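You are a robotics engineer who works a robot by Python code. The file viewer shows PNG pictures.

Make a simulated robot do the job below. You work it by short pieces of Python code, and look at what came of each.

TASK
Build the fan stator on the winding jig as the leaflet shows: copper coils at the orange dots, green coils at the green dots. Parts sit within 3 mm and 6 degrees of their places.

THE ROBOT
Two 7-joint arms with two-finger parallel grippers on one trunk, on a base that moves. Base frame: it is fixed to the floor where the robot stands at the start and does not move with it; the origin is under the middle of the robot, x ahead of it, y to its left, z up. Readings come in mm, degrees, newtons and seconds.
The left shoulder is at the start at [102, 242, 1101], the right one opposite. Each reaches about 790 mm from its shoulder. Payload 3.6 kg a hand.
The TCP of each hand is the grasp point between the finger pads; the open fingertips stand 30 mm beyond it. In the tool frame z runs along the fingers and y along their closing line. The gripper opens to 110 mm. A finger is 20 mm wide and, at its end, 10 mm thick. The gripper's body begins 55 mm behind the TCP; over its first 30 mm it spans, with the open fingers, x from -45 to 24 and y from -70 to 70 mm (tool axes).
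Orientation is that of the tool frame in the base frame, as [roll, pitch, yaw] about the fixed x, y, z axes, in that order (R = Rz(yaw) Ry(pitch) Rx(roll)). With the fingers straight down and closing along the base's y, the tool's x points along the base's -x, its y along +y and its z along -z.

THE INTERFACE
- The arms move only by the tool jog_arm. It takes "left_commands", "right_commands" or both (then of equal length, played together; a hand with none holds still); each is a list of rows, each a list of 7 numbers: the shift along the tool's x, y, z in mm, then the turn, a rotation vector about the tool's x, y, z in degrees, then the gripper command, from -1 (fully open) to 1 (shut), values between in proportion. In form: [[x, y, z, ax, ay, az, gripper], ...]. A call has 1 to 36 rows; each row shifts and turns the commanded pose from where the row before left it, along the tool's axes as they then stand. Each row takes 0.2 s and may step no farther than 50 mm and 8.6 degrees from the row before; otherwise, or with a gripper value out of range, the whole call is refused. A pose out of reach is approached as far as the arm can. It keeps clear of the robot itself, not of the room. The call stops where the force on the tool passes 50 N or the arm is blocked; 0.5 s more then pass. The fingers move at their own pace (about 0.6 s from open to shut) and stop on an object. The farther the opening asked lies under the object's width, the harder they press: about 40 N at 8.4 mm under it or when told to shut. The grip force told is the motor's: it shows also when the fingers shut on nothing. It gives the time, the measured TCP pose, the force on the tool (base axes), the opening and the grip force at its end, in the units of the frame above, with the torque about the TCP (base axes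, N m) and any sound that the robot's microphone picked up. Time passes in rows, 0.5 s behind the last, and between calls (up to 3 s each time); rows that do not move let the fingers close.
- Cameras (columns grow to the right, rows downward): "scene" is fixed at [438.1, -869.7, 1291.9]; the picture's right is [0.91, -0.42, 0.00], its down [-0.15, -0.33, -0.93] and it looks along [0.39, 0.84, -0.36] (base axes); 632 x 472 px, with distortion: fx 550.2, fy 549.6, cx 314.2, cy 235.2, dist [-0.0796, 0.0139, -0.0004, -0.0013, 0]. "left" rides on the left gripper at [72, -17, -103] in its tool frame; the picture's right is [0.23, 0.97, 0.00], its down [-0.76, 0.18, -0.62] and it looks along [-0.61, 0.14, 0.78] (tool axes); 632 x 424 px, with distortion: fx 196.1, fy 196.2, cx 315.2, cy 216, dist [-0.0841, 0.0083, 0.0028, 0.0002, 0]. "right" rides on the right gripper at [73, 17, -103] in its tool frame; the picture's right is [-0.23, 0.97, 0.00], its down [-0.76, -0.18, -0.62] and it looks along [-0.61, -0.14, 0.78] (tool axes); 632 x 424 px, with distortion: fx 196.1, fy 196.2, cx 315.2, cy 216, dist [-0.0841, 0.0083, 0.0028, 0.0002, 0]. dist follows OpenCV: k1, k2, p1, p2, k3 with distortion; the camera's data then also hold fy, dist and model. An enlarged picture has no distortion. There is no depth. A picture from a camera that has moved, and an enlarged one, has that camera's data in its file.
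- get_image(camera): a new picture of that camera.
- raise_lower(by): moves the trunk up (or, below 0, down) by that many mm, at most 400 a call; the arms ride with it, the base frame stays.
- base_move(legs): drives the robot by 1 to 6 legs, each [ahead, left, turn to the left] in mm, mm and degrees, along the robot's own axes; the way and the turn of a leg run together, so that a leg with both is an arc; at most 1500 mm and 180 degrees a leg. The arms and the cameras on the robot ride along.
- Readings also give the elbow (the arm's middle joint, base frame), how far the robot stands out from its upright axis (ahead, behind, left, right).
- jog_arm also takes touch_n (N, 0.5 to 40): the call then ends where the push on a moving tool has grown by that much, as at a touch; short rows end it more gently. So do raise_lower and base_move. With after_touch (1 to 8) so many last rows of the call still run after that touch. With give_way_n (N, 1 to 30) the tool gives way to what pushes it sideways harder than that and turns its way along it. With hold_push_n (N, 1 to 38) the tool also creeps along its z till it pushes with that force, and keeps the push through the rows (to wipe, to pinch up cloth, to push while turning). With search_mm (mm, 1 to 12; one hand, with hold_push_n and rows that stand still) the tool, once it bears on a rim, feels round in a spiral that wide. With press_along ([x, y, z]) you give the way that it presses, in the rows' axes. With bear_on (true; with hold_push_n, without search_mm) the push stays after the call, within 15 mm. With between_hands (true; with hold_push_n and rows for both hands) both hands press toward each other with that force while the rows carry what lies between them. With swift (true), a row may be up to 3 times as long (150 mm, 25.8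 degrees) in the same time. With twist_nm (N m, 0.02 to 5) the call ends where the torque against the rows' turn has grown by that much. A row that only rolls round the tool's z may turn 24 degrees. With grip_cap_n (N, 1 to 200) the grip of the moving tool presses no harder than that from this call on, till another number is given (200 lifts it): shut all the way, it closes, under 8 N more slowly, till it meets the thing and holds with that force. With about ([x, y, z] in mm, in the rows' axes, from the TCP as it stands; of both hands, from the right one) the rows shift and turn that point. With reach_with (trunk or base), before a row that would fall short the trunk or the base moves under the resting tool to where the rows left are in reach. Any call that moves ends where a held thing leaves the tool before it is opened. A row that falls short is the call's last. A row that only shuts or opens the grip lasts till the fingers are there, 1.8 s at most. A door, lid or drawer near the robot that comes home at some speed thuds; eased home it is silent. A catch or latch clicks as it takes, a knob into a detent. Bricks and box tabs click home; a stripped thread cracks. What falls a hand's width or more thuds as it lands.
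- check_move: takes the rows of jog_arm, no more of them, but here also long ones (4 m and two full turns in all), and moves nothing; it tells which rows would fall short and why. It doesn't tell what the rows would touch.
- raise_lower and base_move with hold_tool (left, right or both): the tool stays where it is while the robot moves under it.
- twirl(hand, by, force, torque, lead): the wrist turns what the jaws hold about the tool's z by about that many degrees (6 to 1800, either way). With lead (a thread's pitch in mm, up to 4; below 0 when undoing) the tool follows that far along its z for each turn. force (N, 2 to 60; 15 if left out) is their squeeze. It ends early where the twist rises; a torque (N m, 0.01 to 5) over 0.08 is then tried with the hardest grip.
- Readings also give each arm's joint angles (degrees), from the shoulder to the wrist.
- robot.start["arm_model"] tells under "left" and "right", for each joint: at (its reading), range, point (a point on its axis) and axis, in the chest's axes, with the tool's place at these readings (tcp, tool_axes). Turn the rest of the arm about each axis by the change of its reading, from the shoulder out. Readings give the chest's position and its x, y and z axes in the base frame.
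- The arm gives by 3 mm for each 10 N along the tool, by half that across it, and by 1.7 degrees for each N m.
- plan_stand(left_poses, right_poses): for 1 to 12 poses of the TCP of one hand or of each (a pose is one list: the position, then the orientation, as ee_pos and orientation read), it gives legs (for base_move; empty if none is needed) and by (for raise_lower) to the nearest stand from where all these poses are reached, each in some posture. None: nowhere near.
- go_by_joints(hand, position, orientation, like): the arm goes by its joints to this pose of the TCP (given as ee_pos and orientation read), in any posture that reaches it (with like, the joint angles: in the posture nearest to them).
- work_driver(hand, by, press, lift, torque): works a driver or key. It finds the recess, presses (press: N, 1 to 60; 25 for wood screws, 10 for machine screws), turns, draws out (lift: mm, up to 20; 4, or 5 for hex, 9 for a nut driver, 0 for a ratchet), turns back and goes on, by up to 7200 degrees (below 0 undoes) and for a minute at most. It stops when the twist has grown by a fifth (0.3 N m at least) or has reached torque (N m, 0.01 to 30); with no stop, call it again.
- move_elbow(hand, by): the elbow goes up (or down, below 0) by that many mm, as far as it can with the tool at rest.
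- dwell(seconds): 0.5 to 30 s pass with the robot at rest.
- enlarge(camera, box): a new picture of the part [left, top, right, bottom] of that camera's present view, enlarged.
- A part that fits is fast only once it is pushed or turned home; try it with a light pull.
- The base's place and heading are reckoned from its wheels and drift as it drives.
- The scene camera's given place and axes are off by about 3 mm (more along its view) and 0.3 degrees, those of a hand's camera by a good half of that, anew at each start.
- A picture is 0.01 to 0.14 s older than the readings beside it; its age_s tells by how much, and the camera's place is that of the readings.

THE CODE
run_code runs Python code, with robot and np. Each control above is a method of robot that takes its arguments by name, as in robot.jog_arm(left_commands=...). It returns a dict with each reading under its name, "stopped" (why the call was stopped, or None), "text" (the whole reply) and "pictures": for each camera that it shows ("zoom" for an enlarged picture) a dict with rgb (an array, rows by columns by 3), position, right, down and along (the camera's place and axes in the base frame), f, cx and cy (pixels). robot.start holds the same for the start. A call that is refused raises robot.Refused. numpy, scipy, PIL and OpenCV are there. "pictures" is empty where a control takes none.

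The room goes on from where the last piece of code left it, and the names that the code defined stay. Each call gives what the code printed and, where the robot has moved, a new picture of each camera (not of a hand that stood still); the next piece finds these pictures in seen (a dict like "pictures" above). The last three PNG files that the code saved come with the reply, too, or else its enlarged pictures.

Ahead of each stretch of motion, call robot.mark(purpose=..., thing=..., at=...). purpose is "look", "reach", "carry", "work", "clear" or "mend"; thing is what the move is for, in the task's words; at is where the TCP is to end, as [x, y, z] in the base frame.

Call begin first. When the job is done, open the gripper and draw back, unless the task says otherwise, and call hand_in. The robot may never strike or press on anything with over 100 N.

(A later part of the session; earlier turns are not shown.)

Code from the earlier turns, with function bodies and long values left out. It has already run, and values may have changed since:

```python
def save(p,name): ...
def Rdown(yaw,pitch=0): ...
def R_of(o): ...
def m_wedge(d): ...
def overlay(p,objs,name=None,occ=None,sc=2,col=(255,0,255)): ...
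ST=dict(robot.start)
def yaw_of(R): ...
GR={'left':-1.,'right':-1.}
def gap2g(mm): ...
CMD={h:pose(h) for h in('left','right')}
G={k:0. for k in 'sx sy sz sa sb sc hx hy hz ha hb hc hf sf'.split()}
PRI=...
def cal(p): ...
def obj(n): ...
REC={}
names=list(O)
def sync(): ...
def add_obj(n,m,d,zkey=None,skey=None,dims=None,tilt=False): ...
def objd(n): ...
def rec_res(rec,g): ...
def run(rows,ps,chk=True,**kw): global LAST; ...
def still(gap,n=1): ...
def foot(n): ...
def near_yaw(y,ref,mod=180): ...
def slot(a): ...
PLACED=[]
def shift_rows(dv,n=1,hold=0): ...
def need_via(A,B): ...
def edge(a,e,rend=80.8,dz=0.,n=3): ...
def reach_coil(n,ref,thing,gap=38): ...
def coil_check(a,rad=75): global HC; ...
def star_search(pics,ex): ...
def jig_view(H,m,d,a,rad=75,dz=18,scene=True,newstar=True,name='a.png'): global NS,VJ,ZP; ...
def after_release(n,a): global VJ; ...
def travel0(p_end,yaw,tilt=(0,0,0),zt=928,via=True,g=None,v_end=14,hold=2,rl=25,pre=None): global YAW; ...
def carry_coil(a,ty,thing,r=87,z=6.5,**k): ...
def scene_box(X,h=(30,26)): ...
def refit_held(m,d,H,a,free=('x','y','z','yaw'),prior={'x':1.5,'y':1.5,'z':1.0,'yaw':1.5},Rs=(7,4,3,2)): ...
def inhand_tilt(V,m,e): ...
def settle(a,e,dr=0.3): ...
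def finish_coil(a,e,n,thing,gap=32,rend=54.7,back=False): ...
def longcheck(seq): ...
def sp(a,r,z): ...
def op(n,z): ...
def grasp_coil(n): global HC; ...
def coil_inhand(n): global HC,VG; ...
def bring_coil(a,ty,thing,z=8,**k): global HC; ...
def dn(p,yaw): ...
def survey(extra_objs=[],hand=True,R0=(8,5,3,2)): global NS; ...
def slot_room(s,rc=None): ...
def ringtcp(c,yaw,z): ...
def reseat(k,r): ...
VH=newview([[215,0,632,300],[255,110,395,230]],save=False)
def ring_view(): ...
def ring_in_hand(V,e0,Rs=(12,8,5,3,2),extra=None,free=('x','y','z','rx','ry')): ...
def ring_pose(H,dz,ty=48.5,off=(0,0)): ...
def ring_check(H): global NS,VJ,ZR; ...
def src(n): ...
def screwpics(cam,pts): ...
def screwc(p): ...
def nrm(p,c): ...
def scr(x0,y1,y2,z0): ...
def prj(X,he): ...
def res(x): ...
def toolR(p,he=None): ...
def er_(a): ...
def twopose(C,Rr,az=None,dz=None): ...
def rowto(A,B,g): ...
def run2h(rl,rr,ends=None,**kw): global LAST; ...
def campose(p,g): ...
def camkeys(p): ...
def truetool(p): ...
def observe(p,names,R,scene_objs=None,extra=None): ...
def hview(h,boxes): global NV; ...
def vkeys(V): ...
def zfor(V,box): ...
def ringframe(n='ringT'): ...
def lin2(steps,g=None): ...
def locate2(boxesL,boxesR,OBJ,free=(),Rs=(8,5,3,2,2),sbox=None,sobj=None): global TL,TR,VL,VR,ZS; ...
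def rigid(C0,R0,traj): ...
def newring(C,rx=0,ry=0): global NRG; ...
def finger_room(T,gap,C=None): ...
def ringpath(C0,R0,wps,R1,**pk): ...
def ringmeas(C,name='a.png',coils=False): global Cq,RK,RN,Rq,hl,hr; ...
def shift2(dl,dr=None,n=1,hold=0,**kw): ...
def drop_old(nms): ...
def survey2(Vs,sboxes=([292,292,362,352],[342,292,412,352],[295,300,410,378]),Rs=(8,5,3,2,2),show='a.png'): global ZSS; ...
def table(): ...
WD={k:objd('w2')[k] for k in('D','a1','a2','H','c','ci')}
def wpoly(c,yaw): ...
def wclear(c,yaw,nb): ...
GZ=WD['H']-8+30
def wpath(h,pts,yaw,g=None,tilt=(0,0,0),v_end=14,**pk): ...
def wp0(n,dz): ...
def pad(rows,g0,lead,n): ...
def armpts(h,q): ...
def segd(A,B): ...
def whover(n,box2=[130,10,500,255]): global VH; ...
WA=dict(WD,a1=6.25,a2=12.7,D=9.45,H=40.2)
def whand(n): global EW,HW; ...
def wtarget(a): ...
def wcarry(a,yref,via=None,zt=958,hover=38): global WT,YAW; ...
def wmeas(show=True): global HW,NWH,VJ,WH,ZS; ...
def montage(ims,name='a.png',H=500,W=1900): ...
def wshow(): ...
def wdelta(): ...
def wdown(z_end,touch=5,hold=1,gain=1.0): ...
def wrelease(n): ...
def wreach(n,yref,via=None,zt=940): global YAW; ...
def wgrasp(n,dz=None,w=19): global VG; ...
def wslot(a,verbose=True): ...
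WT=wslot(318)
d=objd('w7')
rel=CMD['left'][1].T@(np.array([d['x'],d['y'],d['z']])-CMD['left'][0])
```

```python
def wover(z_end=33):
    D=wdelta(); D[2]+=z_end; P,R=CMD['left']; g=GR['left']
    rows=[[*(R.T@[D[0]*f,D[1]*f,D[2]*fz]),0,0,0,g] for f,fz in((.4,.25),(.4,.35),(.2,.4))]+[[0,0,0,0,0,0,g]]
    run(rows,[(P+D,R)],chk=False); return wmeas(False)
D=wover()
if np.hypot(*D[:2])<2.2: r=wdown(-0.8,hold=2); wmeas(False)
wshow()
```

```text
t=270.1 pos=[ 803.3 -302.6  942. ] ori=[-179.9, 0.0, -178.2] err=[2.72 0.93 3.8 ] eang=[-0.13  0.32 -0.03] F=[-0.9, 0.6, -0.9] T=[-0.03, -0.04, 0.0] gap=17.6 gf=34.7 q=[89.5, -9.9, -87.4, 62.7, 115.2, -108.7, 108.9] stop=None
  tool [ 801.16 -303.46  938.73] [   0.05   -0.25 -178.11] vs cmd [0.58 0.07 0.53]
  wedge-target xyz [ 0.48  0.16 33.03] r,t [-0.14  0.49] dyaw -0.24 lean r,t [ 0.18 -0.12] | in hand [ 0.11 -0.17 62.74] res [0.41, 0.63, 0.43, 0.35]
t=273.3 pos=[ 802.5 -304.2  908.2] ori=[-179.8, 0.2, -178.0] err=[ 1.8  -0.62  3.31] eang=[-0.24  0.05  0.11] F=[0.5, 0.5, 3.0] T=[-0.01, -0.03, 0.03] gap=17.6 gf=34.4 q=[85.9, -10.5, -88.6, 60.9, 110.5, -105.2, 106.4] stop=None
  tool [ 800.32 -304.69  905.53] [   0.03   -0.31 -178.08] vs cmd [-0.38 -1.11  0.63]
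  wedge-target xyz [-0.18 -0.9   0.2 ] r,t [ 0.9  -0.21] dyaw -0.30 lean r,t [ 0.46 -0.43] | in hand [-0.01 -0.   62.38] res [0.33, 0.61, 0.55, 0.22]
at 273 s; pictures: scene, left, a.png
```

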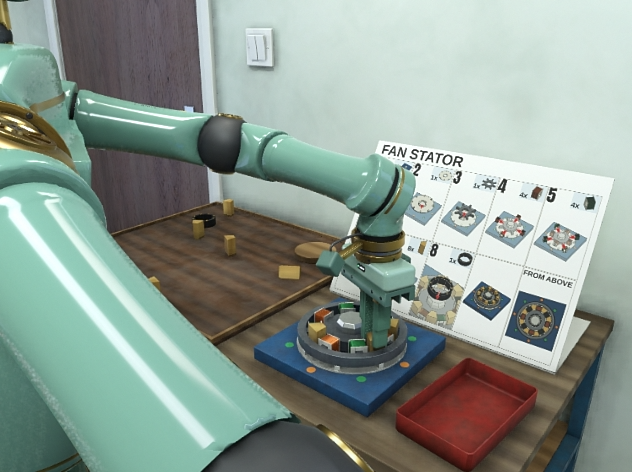

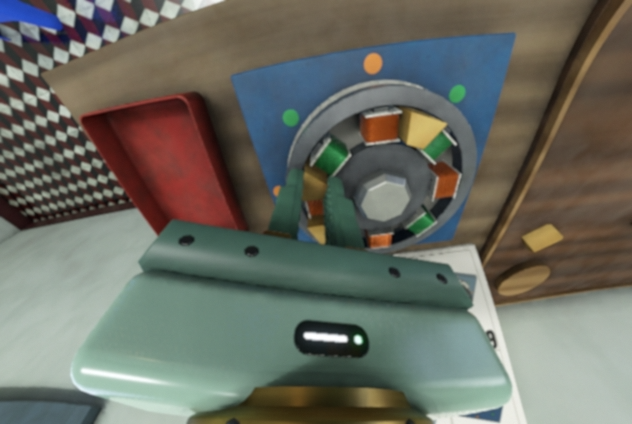

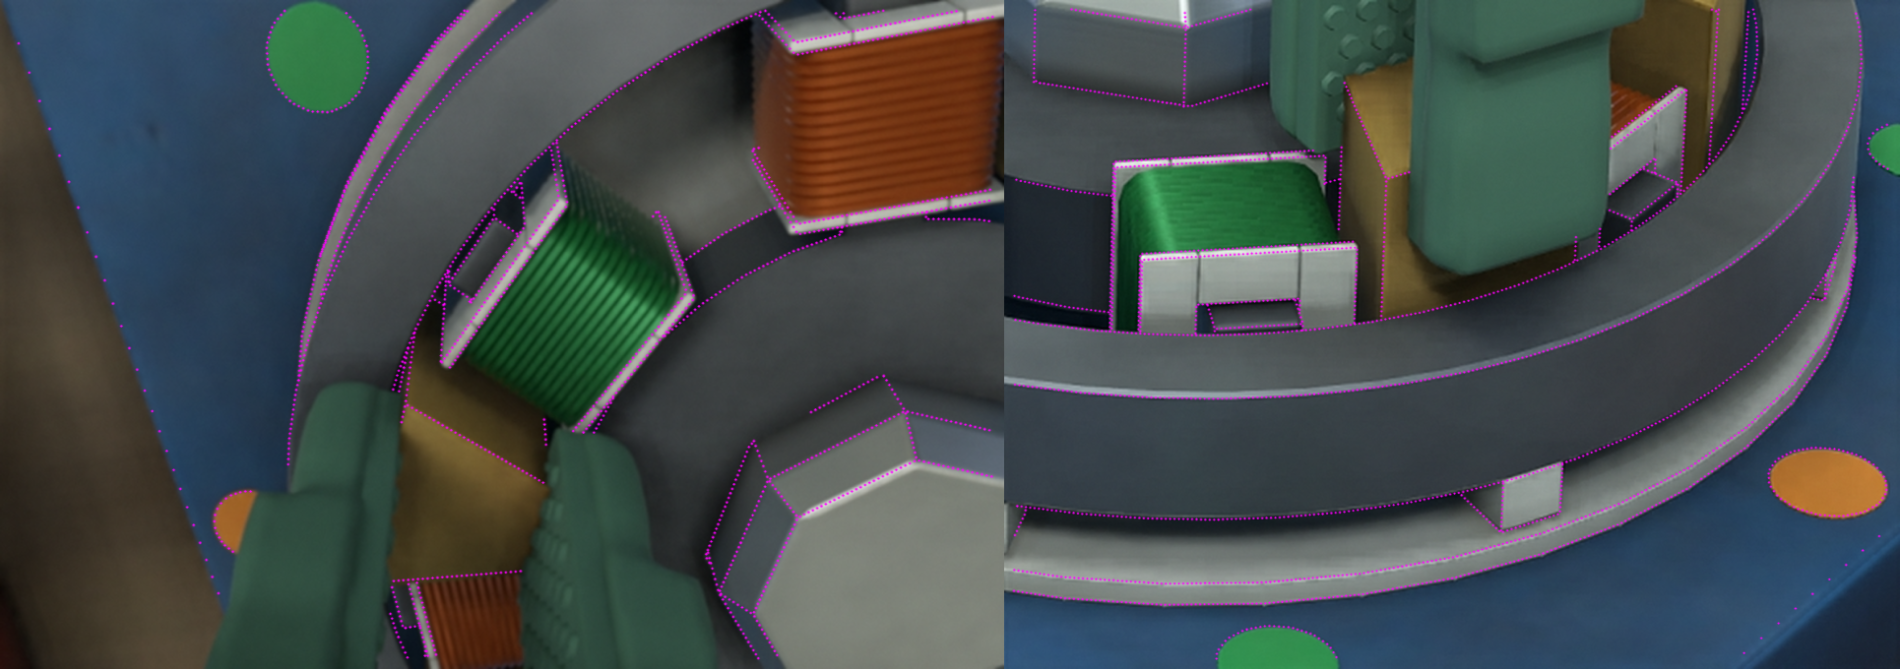

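```python
def wrelease(n):
    P,R=CMD['left']; robot.mark(purpose='clear',thing='wedge',at=[float(x) for x in P+[0,0,26]]); GR['left']=gap2g(27)
    rows=still(27,2)
    for s in (3,6,9,8): rows+=shift_rows([0,0,s])
    run(rows,[(P+[0,0,26],R)],chk=False)
    e=objd(WH); c,y=WT; X=np.array([e['x'],e['y'],e['z']])+R_of([e['rx'],e['ry'],e['yaw']])[:,2]*25; k=n+'P'
    add_obj(k,m_wedge,dict(WA,x=X[0],y=X[1],z=c[2],yaw=e['yaw'],rx=0,ry=0),dims=dict(WA),tilt=True); PLACED.append(k)
    PRI[k+'.z']=(c[2],1.5); PRI[k+'.rx']=(0,0.5); PRI[k+'.ry']=(0,0.5)
wrelease('w7'); wreach('w8',120,via=(745,-20))
```

```text
t=276.1 pos=[ 803.6 -302.6  932. ] ori=[-179.9, 0.1, -178.2] err=[3.28 2.09 0.47] eang=[-0.13  0.21 -0.13] F=[-0.1, 0.3, 0.4] T=[0.01, 0.0, 0.0] gap=26.8 gf=0.1 q=[88.6, -10.2, -87.7, 62.0, 114.1, -108.0, 108.2] stop=None
t=281.1 pos=[824.1 442.9 902.6] ori=[-179.5, 0.1, 120.8] err=[ 5.5   1.75 -4.21] eang=[-0.34  0.38 -0.07] F=[-0.4, 0.1, -0.4] T=[-0.04, -0.03, -0.02] gap=33.7 gf=0.0 q=[78.9, 51.7, -59.5, 24.0, 104.0, -103.5, -57.3] stop=None
  tool [822.26 440.57 899.91] [ -0.24   0.19 120.83] vs cmd [ 3.66 -0.58 -6.91] read-true [1.84 2.33 2.69] w8 [ 818.6   441.13  824.57 -149.18] rel [ 2.51 -2.49 75.34]
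at 281 s; pictures: scene, left, a.png
```

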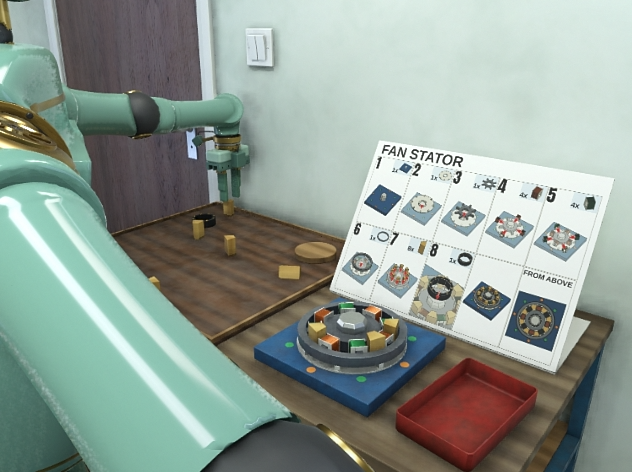

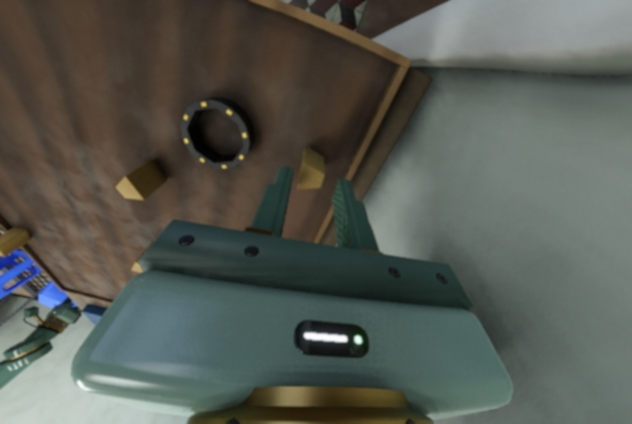

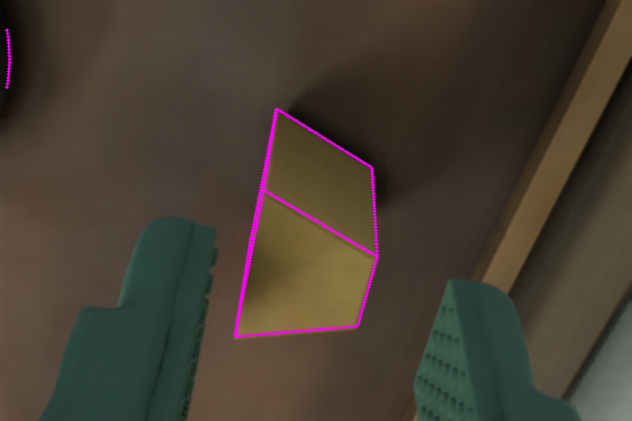

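```python
wgrasp('w8'); wcarry(228,138,via=(735,60)); wshow()
```

```text
t=283.7 pos=[820.2 443.4 891.1] ori=[-179.4, 0.0, 120.8] err=[1.6  2.27 4.29] eang=[-0.06  0.33 -0.03] F=[0.6, -0.2, -0.2] T=[-0.01, 0.02, 0.02] gap=17.9 gf=35.7 q=[77.6, 51.4, -59.2, 23.0, 103.6, -101.7, -58.9] stop=None
{'x': 819.21, 'y': 442.28, 'yaw': -149.18, '_n': 130, '_e': 0.32}
  in hand [-0.1  -0.18 62.93] [-0.19  0.44 90.03]
slot 227 r,t,dyaw [57.75  0.43  0.04] clear [0.8  0.81 0.8 ]
t=288.6 pos=[ 758.5 -285.   948.7] ori=[-179.7, 0.2, 136.4] err=[-0.24  3.11  4.82] eang=[-0.36  0.06 -0.51] F=[0.1, 0.3, -0.4] T=[0.01, -0.03, 0.0] gap=17.9 gf=35.8 q=[88.2, -3.5, -86.0, 80.2, 116.3, -113.1, 76.4] stop=None
  tool [ 755.38 -286.6   945.74] [ -0.1   -0.34 136.46] vs cmd [-3.35  1.51  1.86]
  wedge-target xyz [-2.96  1.34 39.68] r,t [ 1.05 -3.08] dyaw 1.69 lean r,t [-0.15  0.28] | in hand [-0.15 -0.22 63.11] res [0.6, 0.5, 0.49, 0.59]
at 289 s; pictures: scene, left, a.png
```

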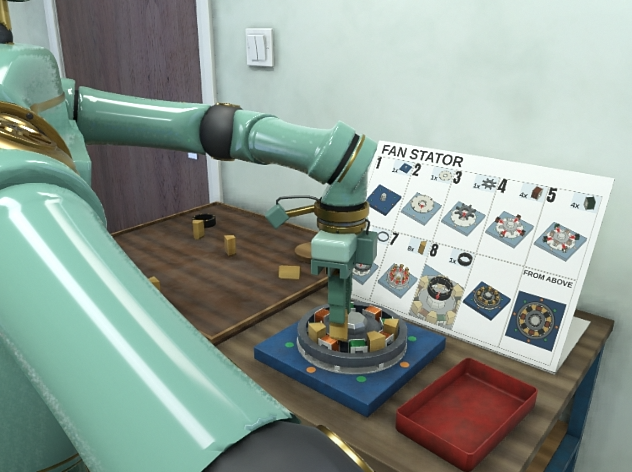

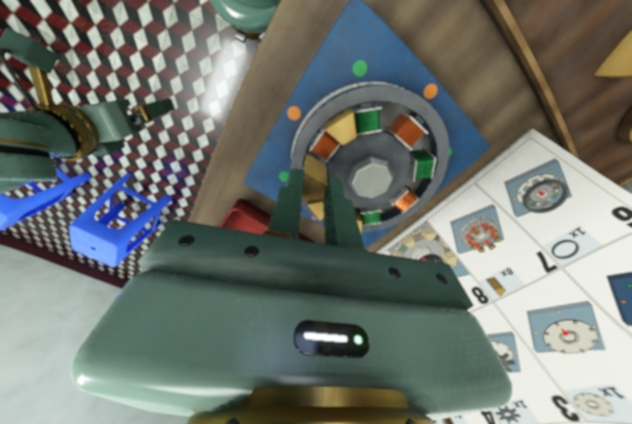

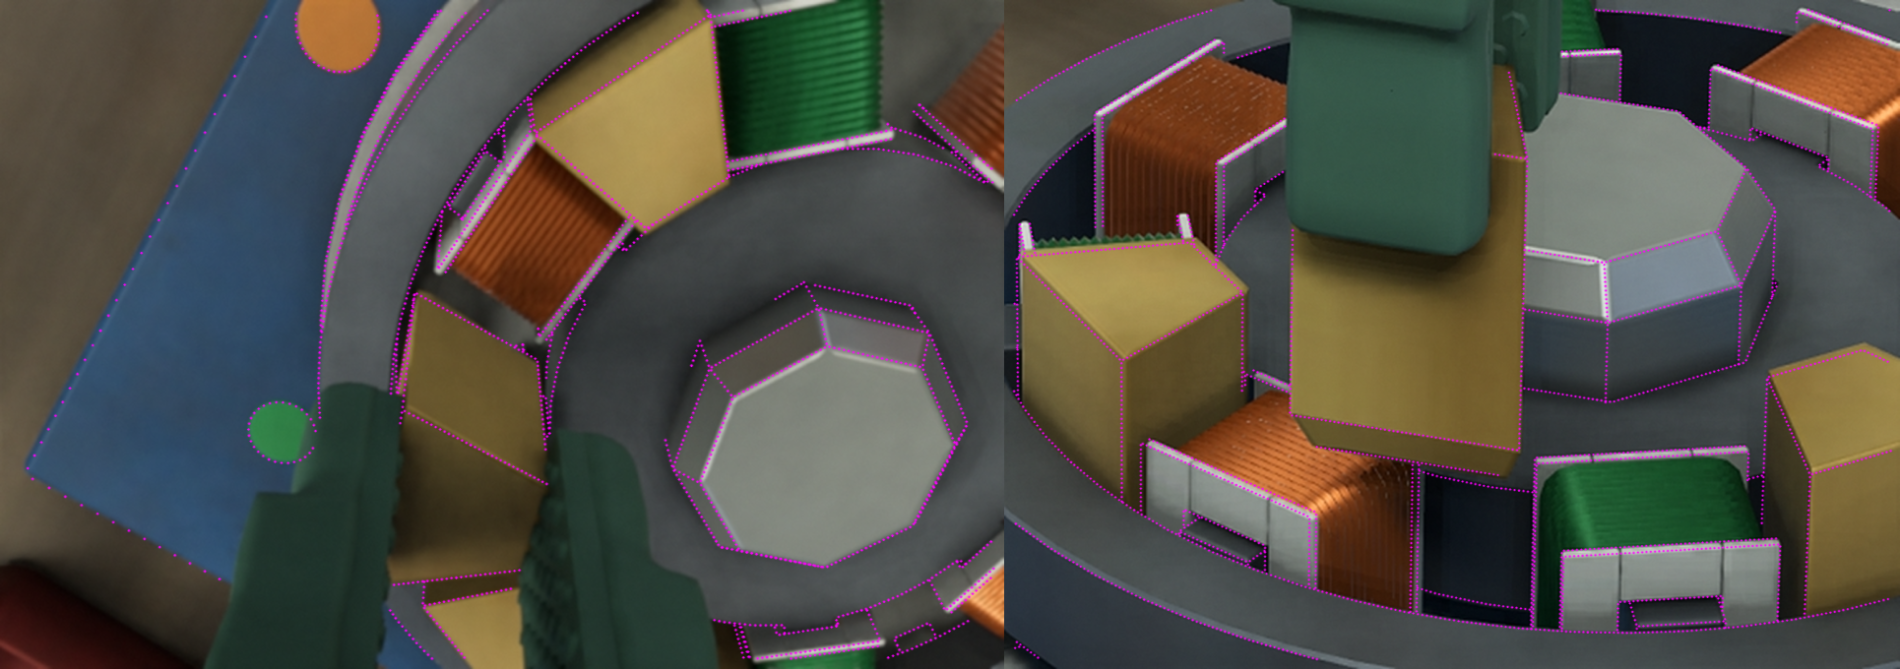

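```python
D=wover()
if np.hypot(*D[:2])<2.0: r=wdown(-0.8,hold=2); wmeas(False)
wshow()
```

```text
t=289.5 pos=[ 760.9 -287.   943. ] ori=[-179.7, 0.2, 136.4] err=[2.62 0.92 3.93] eang=[-0.26  0.41 -0.07] F=[-0.2, -1.0, 0.3] T=[0.01, 0.02, 0.0] gap=17.9 gf=36.0 q=[87.4, -4.0, -86.0, 78.8, 115.3, -112.7, 75.2] stop=None
  tool [ 758.74 -288.1   939.72] [ -0.03  -0.35 136.41] vs cmd [ 0.45 -0.18  0.65]
  wedge-target xyz [ 0.15  0.11 34.19] r,t [-0.18  0.03] dyaw 1.91 lean r,t [0.02 0.41] | in hand [ 0.16 -0.24 62.58] res [0.71, 0.44, 0.51, 0.6]
t=292.9 pos=[ 760.5 -287.1  909.6] ori=[-179.8, 0.3, 136.4] err=[1.97 1.05 4.87] eang=[-0.32  0.27 -0.01] F=[1.2, 0.1, 3.6] T=[0.03, -0.05, 0.01] gap=17.9 gf=35.9 q=[83.5, -4.1, -87.3, 77.7, 109.9, -109.7, 72.8] stop=None
  tool [ 757.99 -287.82  906.4 ] [ -0.01  -0.48 136.47] vs cmd [-0.53  0.33  1.67]
  wedge-target xyz [-0.02 -0.04  0.32] r,t [0.04 0.01] dyaw 0.32 lean r,t [-0.19  0.16] | in hand [-0.45 -0.28 63.13] res [0.39, 0.98, 0.44, 0.16]
at 293 s; pictures: scene, left, a.png
```

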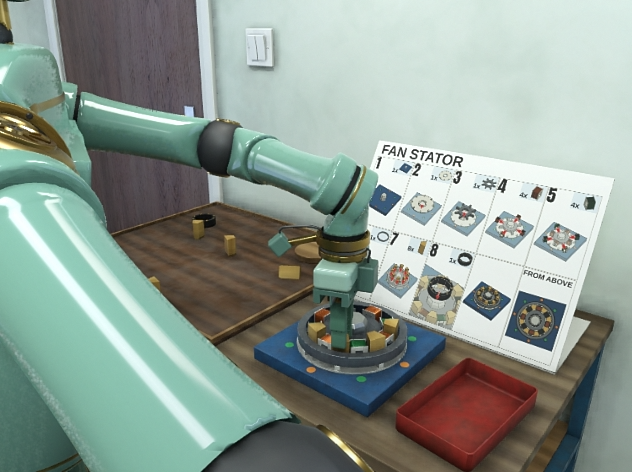

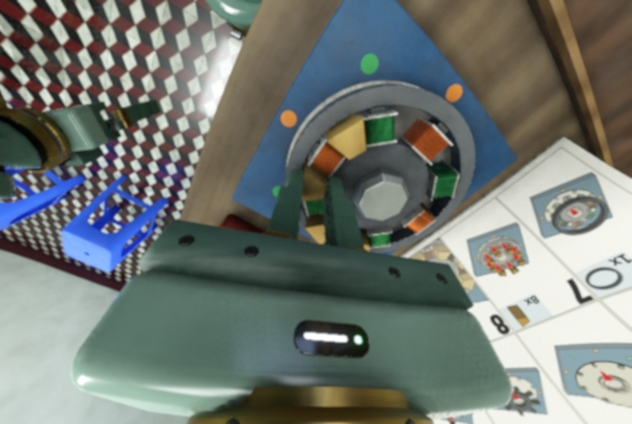

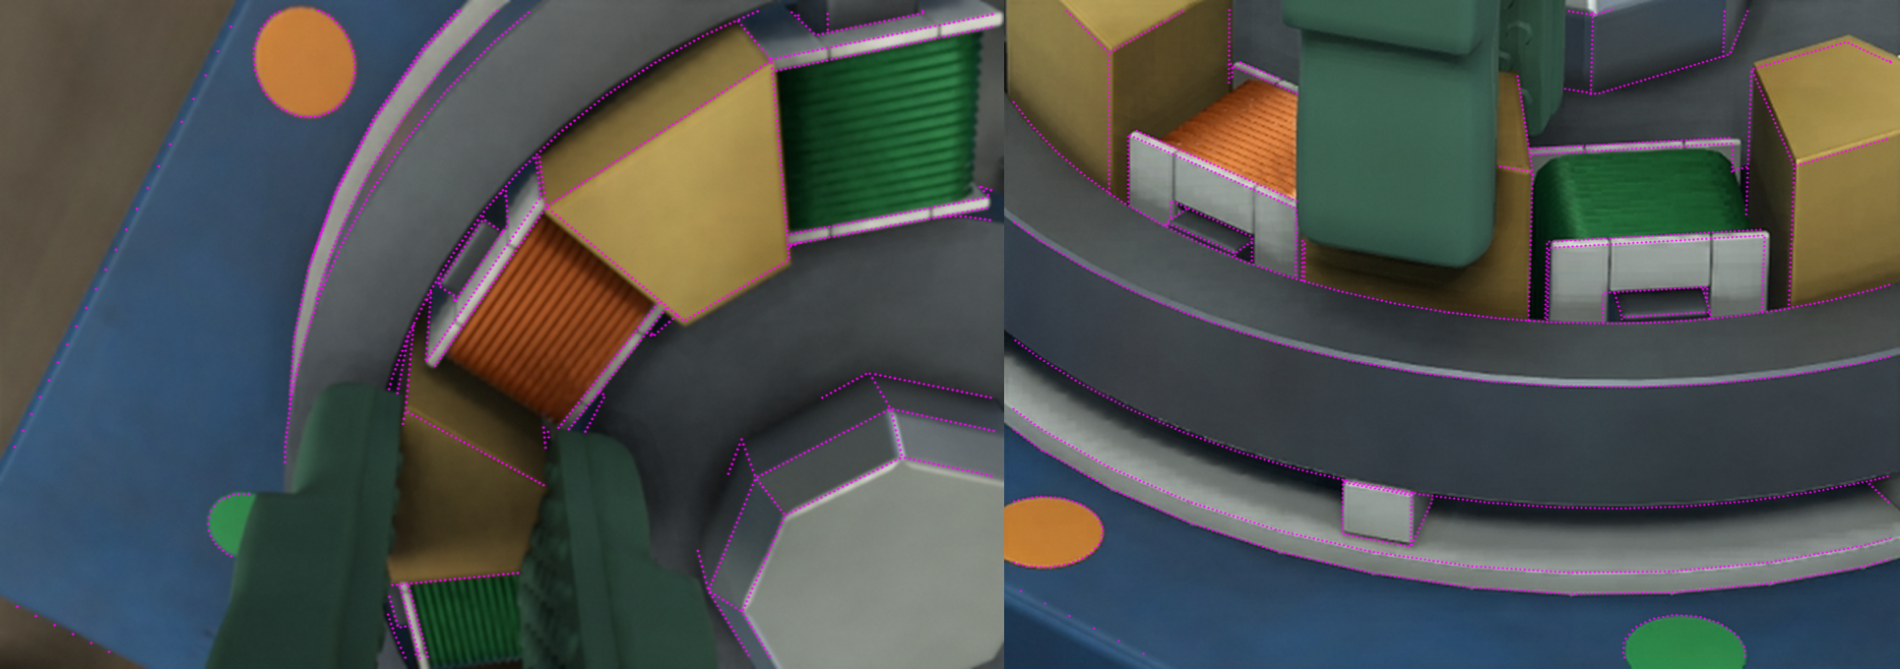

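```python
def chk_rel(n,lim=5):
    d=objd(n); rel=CMD['left'][1].T@(np.array([d['x'],d['y'],d['z']])-CMD['left'][0]); assert np.hypot(*rel[:2])<lim and rel[2]>70,rel
    res=[float(np.median(np.abs(rec_res(r,G)))) for r in REC.values() if r[1]==n and r[0] is VH[0]]; assert res and res[0]<1.5,res
    overlay(cal(VH[0]),[obj(n)],'b.png',sc=1)
def chk_dir(a,ty):
    y=yaw_of(Rdown(ty)@HW[1]); assert abs(near_yaw(y-a,0,360))<8,y
wrelease('w8'); wreach('w5',149); chk_rel('w5')
wgrasp('w5'); chk_dir(3,93); wcarry(3,93,via=(745,-20)); wshow()
```

```text
t=294.8 pos=[ 760.  -286.6  935.4] ori=[-179.9, 0.2, 136.9] err=[2.01 1.22 3.  ] eang=[-0.2   0.41  0.43] F=[0.7, 1.0, -0.6] T=[0.01, -0.02, 0.02] gap=26.8 gf=0.1 q=[86.8, -3.9, -86.8, 79.1, 114.0, -111.5, 75.4] stop=None
t=299.0 pos=[705.8 319.4 908.1] ori=[-179.5, -0.3, 146.5] err=[1.94 0.75 1.29] eang=[-0.25  0.53  0.12] F=[0.3, -0.4, -0.4] T=[0.0, -0.02, -0.03] gap=33.7 gf=0.2 q=[68.4, 87.2, -74.4, 100.3, 113.2, -91.3, 6.7] stop=None
  tool [703.11 318.8  904.24] [ -0.04   0.24 146.63] vs cmd [-0.74  0.15 -2.57] read-true [2.69 0.6  3.86] w5 [703.85 318.65 824.57  56.37] rel [-0.96  0.51 79.67]
t=301.5 pos=[704.5 318.1 890.8] ori=[-179.5, -0.3, 146.5] err=[ 0.65 -0.55  3.99] eang=[-0.22  0.28 -0.13] F=[0.3, 0.6, 0.6] T=[0.0, -0.01, 0.03] gap=17.9 gf=35.2 q=[66.7, 86.1, -75.4, 99.3, 111.1, -88.1, 5.6] stop=None
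{'x': 702.8, 'y': 316.24, 'yaw': 55.4, '_n': 93, '_e': 0.52}
  in hand [-0.75 -0.53 62.9 ] [ -0.29  -0.16 -91.19]
slot 2 r,t,dyaw [58.53  0.6   0.61] clear [1.21 1.14 1.44]
t=306.0 pos=[ 858.  -243.   946.1] ori=[-179.5, 0.1, 92.5] err=[ 1.18 -0.41  2.24] eang=[-0.12  0.5   0.02] F=[0.4, 0.8, -0.8] T=[0.02, 0.05, 0.0] gap=17.9 gf=35.2 q=[85.2, -4.7, -75.8, 57.8, 110.7, -117.8, 11.9] stop=None
  tool [ 856.14 -243.82  944.02] [-0.13  0.22 92.58] vs cmd [-0.68 -1.24  0.17]
  wedge-target xyz [-1.92 -0.98 38.76] r,t [-1.96 -0.9 ] dyaw 0.02 lean r,t [ 2.42 -0.19] | in hand [-0.3  -1.51 62.31] res [0.57, 0.64, 0.51, 0.34]
at 306 s; pictures: scene, left, b.png, a.png
```

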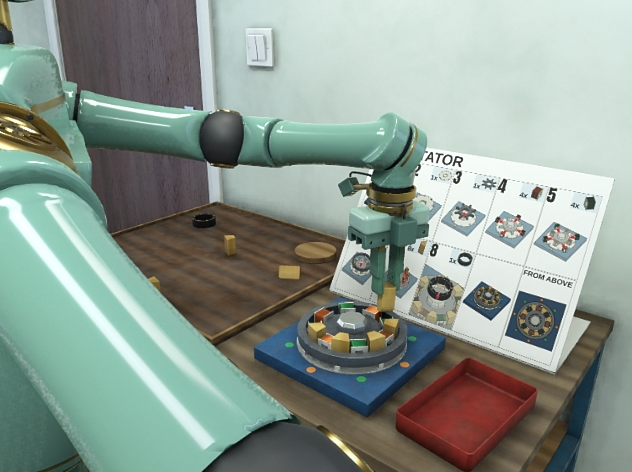

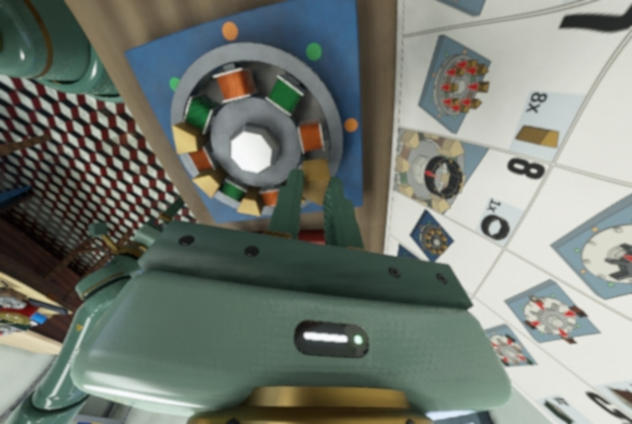

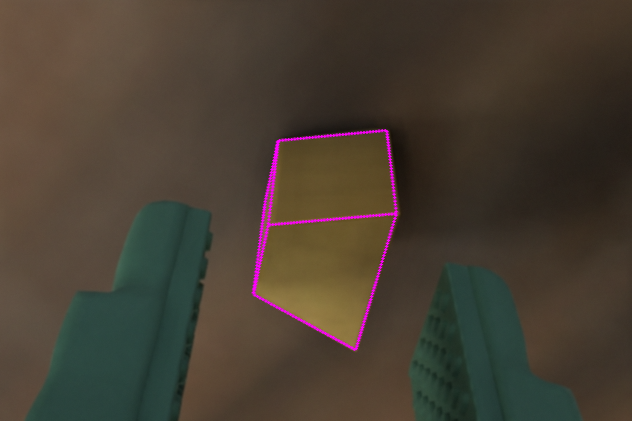

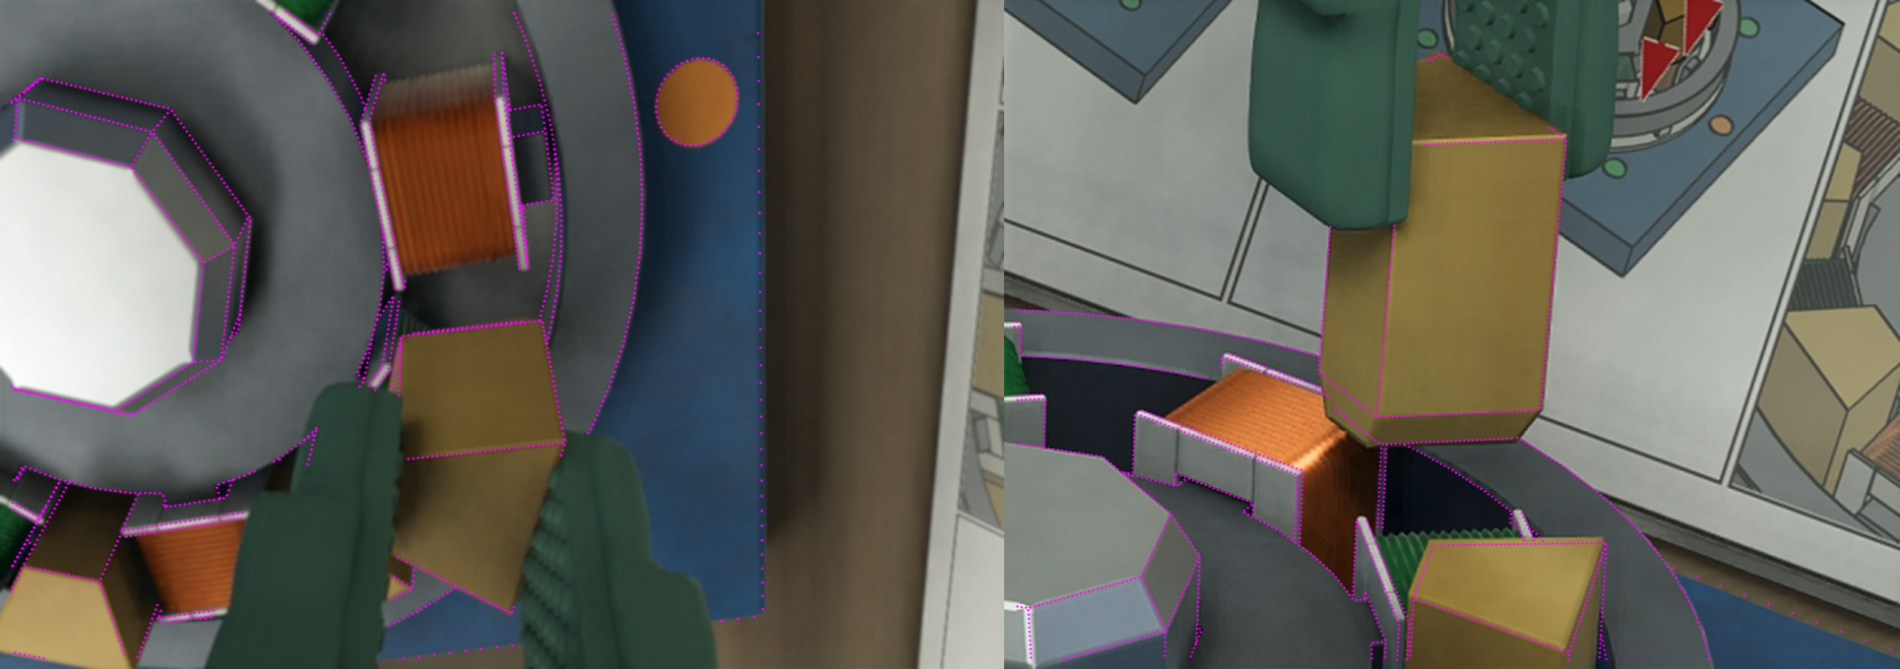

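```python
r=wdown(-0.8,hold=2); wmeas(False); wshow()
```

```text
t=309.8 pos=[ 856.9 -242.3  908.3] ori=[-179.7, -0.2, 92.4] err=[-0.65  0.52  3.84] eang=[ 0.32  0.09 -0.18] F=[0.3, -1.0, 3.5] T=[-0.01, -0.04, 0.0] gap=17.9 gf=35.2 q=[81.3, -5.1, -76.6, 56.1, 104.9, -113.1, 8.1] stop=None
  tool [ 855.5  -242.82  905.89] [-0.08 -0.05 92.72] vs cmd [-2.06 -0.    1.42]
  wedge-target xyz [-1.9  -0.13  0.94] r,t [-1.9  -0.05] dyaw 0.16 lean r,t [ 2.03 -0.16] | in hand [-0.52 -1.15 61.99] res [0.16, 0.99, 0.29, 0.26]
at 310 s; pictures: scene, left, a.png
```

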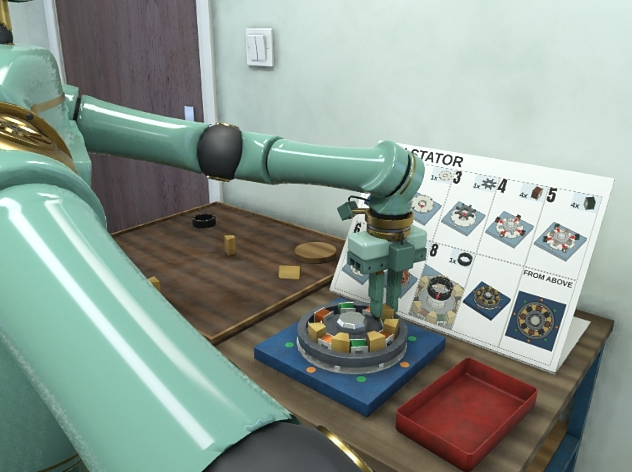

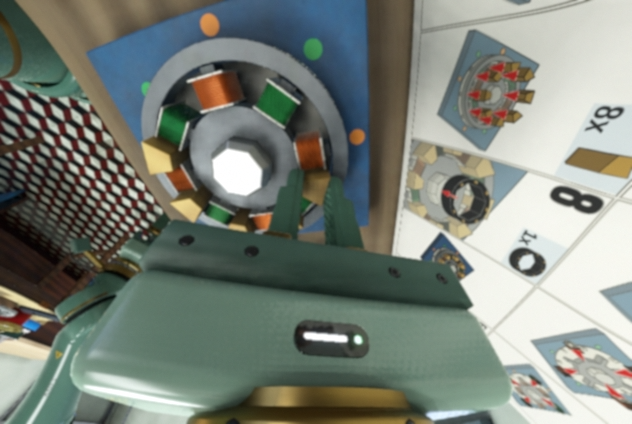

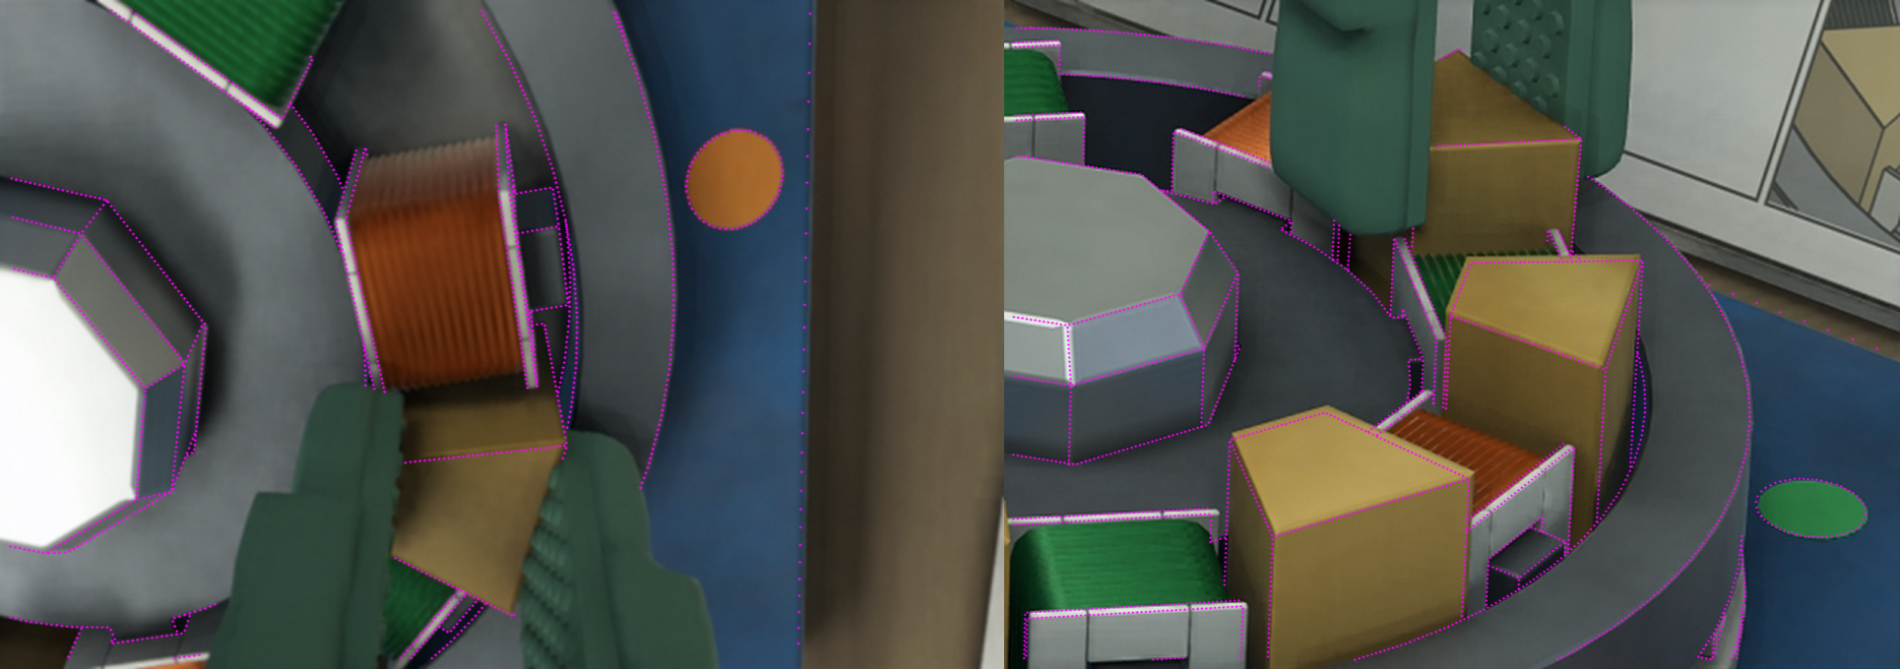

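```python
wrelease('w5'); wreach('w4',88,via=(760,-30)); chk_rel('w4')
wgrasp('w4'); chk_dir(138,48); wcarry(138,48); wshow()
```

```text
t=311.6 pos=[ 856.8 -242.9  932.7] ori=[-179.7, -0.1, 92.4] err=[ 1.3  -0.08  0.81] eang=[ 0.17  0.36 -0.32] F=[0.3, -0.4, -0.4] T=[0.02, 0.02, 0.02] gap=27.0 gf=0.1 q=[83.6, -4.7, -76.0, 57.7, 108.3, -116.2, 10.7] stop=None
t=315.2 pos=[749.3 192.9 908.4] ori=[-179.3, -0.1, 87.6] err=[5.22 0.96 1.59] eang=[ 0.13  0.7  -0.45] F=[-0.6, 0.0, 0.2] T=[0.02, 0.0, 0.03] gap=33.8 gf=0.1 q=[64.0, 70.8, -64.1, 107.3, 111.4, -105.5, -25.0] stop=None
  tool [748.45 191.76 904.14] [-0.29  0.45 87.65] vs cmd [ 4.37 -0.18 -2.67] read-true [0.85 1.14 4.26] w4 [744.08 191.95 824.57 178.09] rel [ 0.43 -3.77 79.6 ]
t=317.7 pos=[744.7 193.  891.9] ori=[-179.7, 0.3, 87.6] err=[0.62 1.05 5.09] eang=[ 0.   -0.13 -0.05] F=[-0.3, -0.3, -0.2] T=[0.0, 0.03, 0.0] gap=17.8 gf=36.1 q=[61.3, 71.3, -64.2, 107.7, 108.2, -101.5, -26.8] stop=None
{'x': 742.04, 'y': 193.37, 'yaw': 178.32, '_n': 125, '_e': 0.25}
  in hand [ 0.39  0.24 62.98] [-0.38  0.12 90.61]
slot 137 r,t,dyaw [57.47  0.85  1.03] clear [0.74 0.98 0.77]
t=321.2 pos=[ 757.7 -206.7  947.6] ori=[-179.8, -0.4, 48.0] err=[2.82 0.62 3.66] eang=[ 0.43 -0.12  0.09] F=[-0.1, -0.4, -0.4] T=[-0.02, 0.02, 0.0] gap=17.8 gf=35.7 q=[80.2, 9.7, -77.2, 94.9, 117.2, -126.3, -6.1] stop=None
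  tool [ 755.37 -206.46  945.53] [ 0.14 -0.07 47.96] vs cmd [0.48 0.87 1.59]
  wedge-target xyz [ 0.51  0.9  38.84] r,t [ 0.22 -1.01] dyaw 0.99 lean r,t [0.87 1.53] | in hand [ 0.27  0.28 63.73] res [0.66, 0.34, 0.39, 0.34]
at 321 s; pictures: scene, left, b.png, a.png
```

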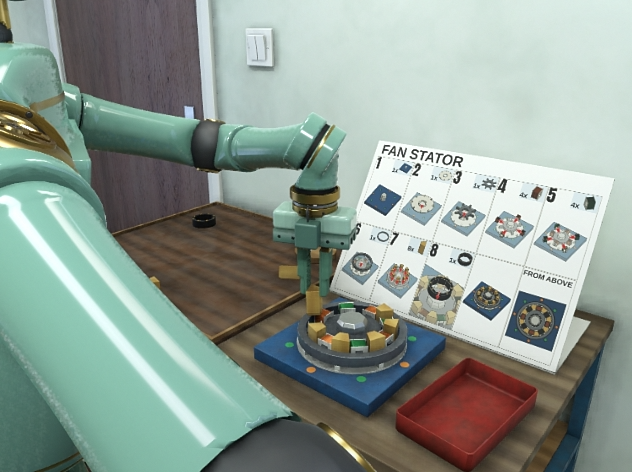

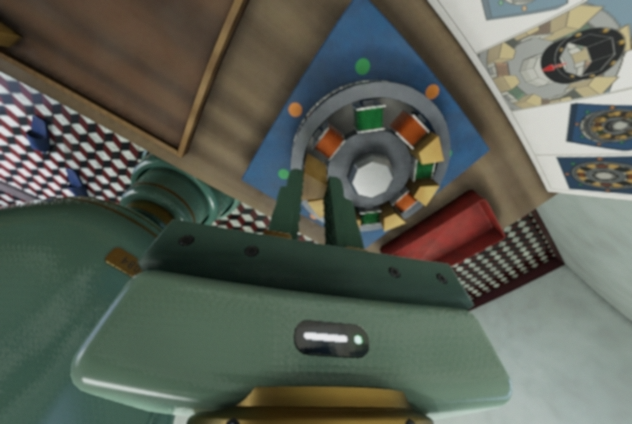

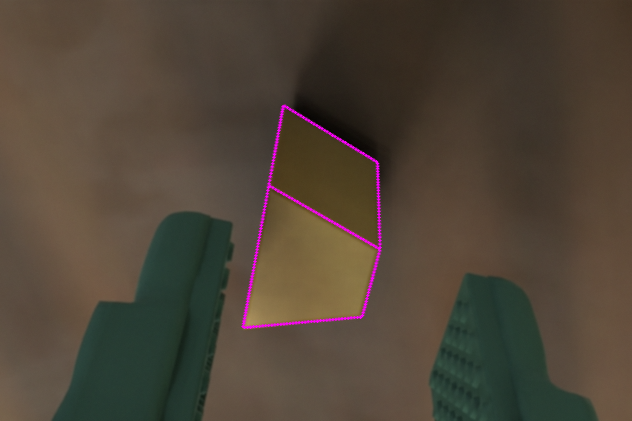

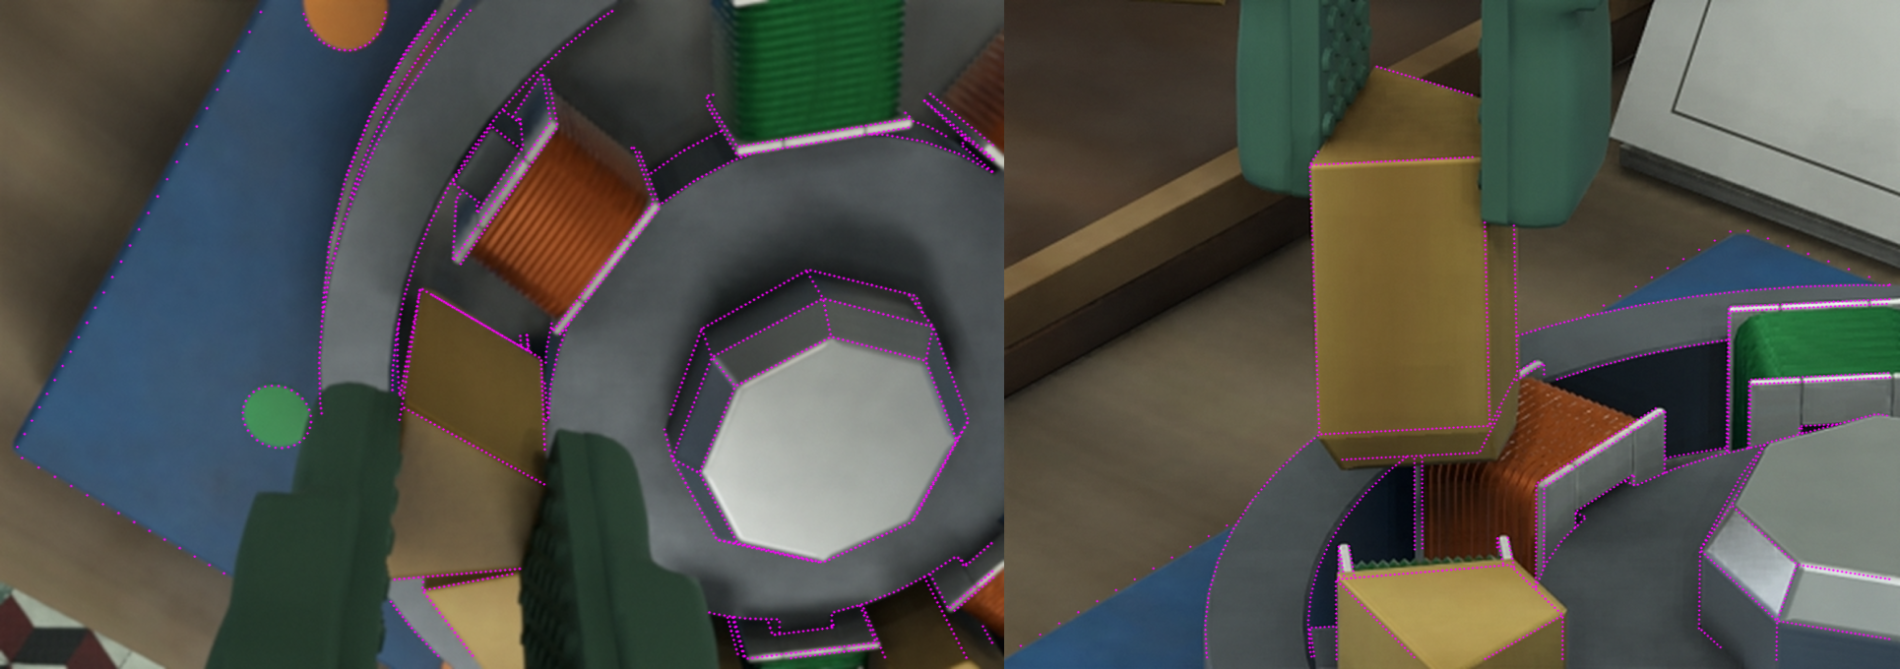

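```python
r=wdown(-0.8,hold=2,gain=0.6); wmeas(False); wshow()
```

```text
t=324.8 pos=[ 757.1 -205.3  910.8] ori=[-179.5, -0.2, 48.1] err=[1.83 1.63 4.91] eang=[0.34 0.31 0.14] F=[0.4, 0.1, 0.5] T=[0.01, 0.03, -0.01] gap=17.8 gf=36.5 q=[74.4, 9.4, -76.5, 93.4, 110.3, -125.0, -9.3] stop=stopped in row 15 (left hand): the force on the tool changed by as much as was asked; the commanded pose now lies on the row's line, as far along as the tool got
["left joints allow a turn about the tool's z of: [180.0, -190.0]", "stopped in row 15 (left hand): the force on the tool changed by as much as was asked; the commanded pose now lies on the row's line, as far along as the tool got"]
  tool [ 755.18 -206.24  907.85] [ 0.2   0.01 48.05] vs cmd [-0.09  0.69  1.97]
  wedge-target xyz [-0.09  1.06  0.65] r,t [ 0.78 -0.73] dyaw 0.15 lean r,t [0.42 1.62] | in hand [-0.05  0.13 64.24] res [0.24, 0.56, 0.41, 0.26]
at 325 s; pictures: scene, left, a.png
```

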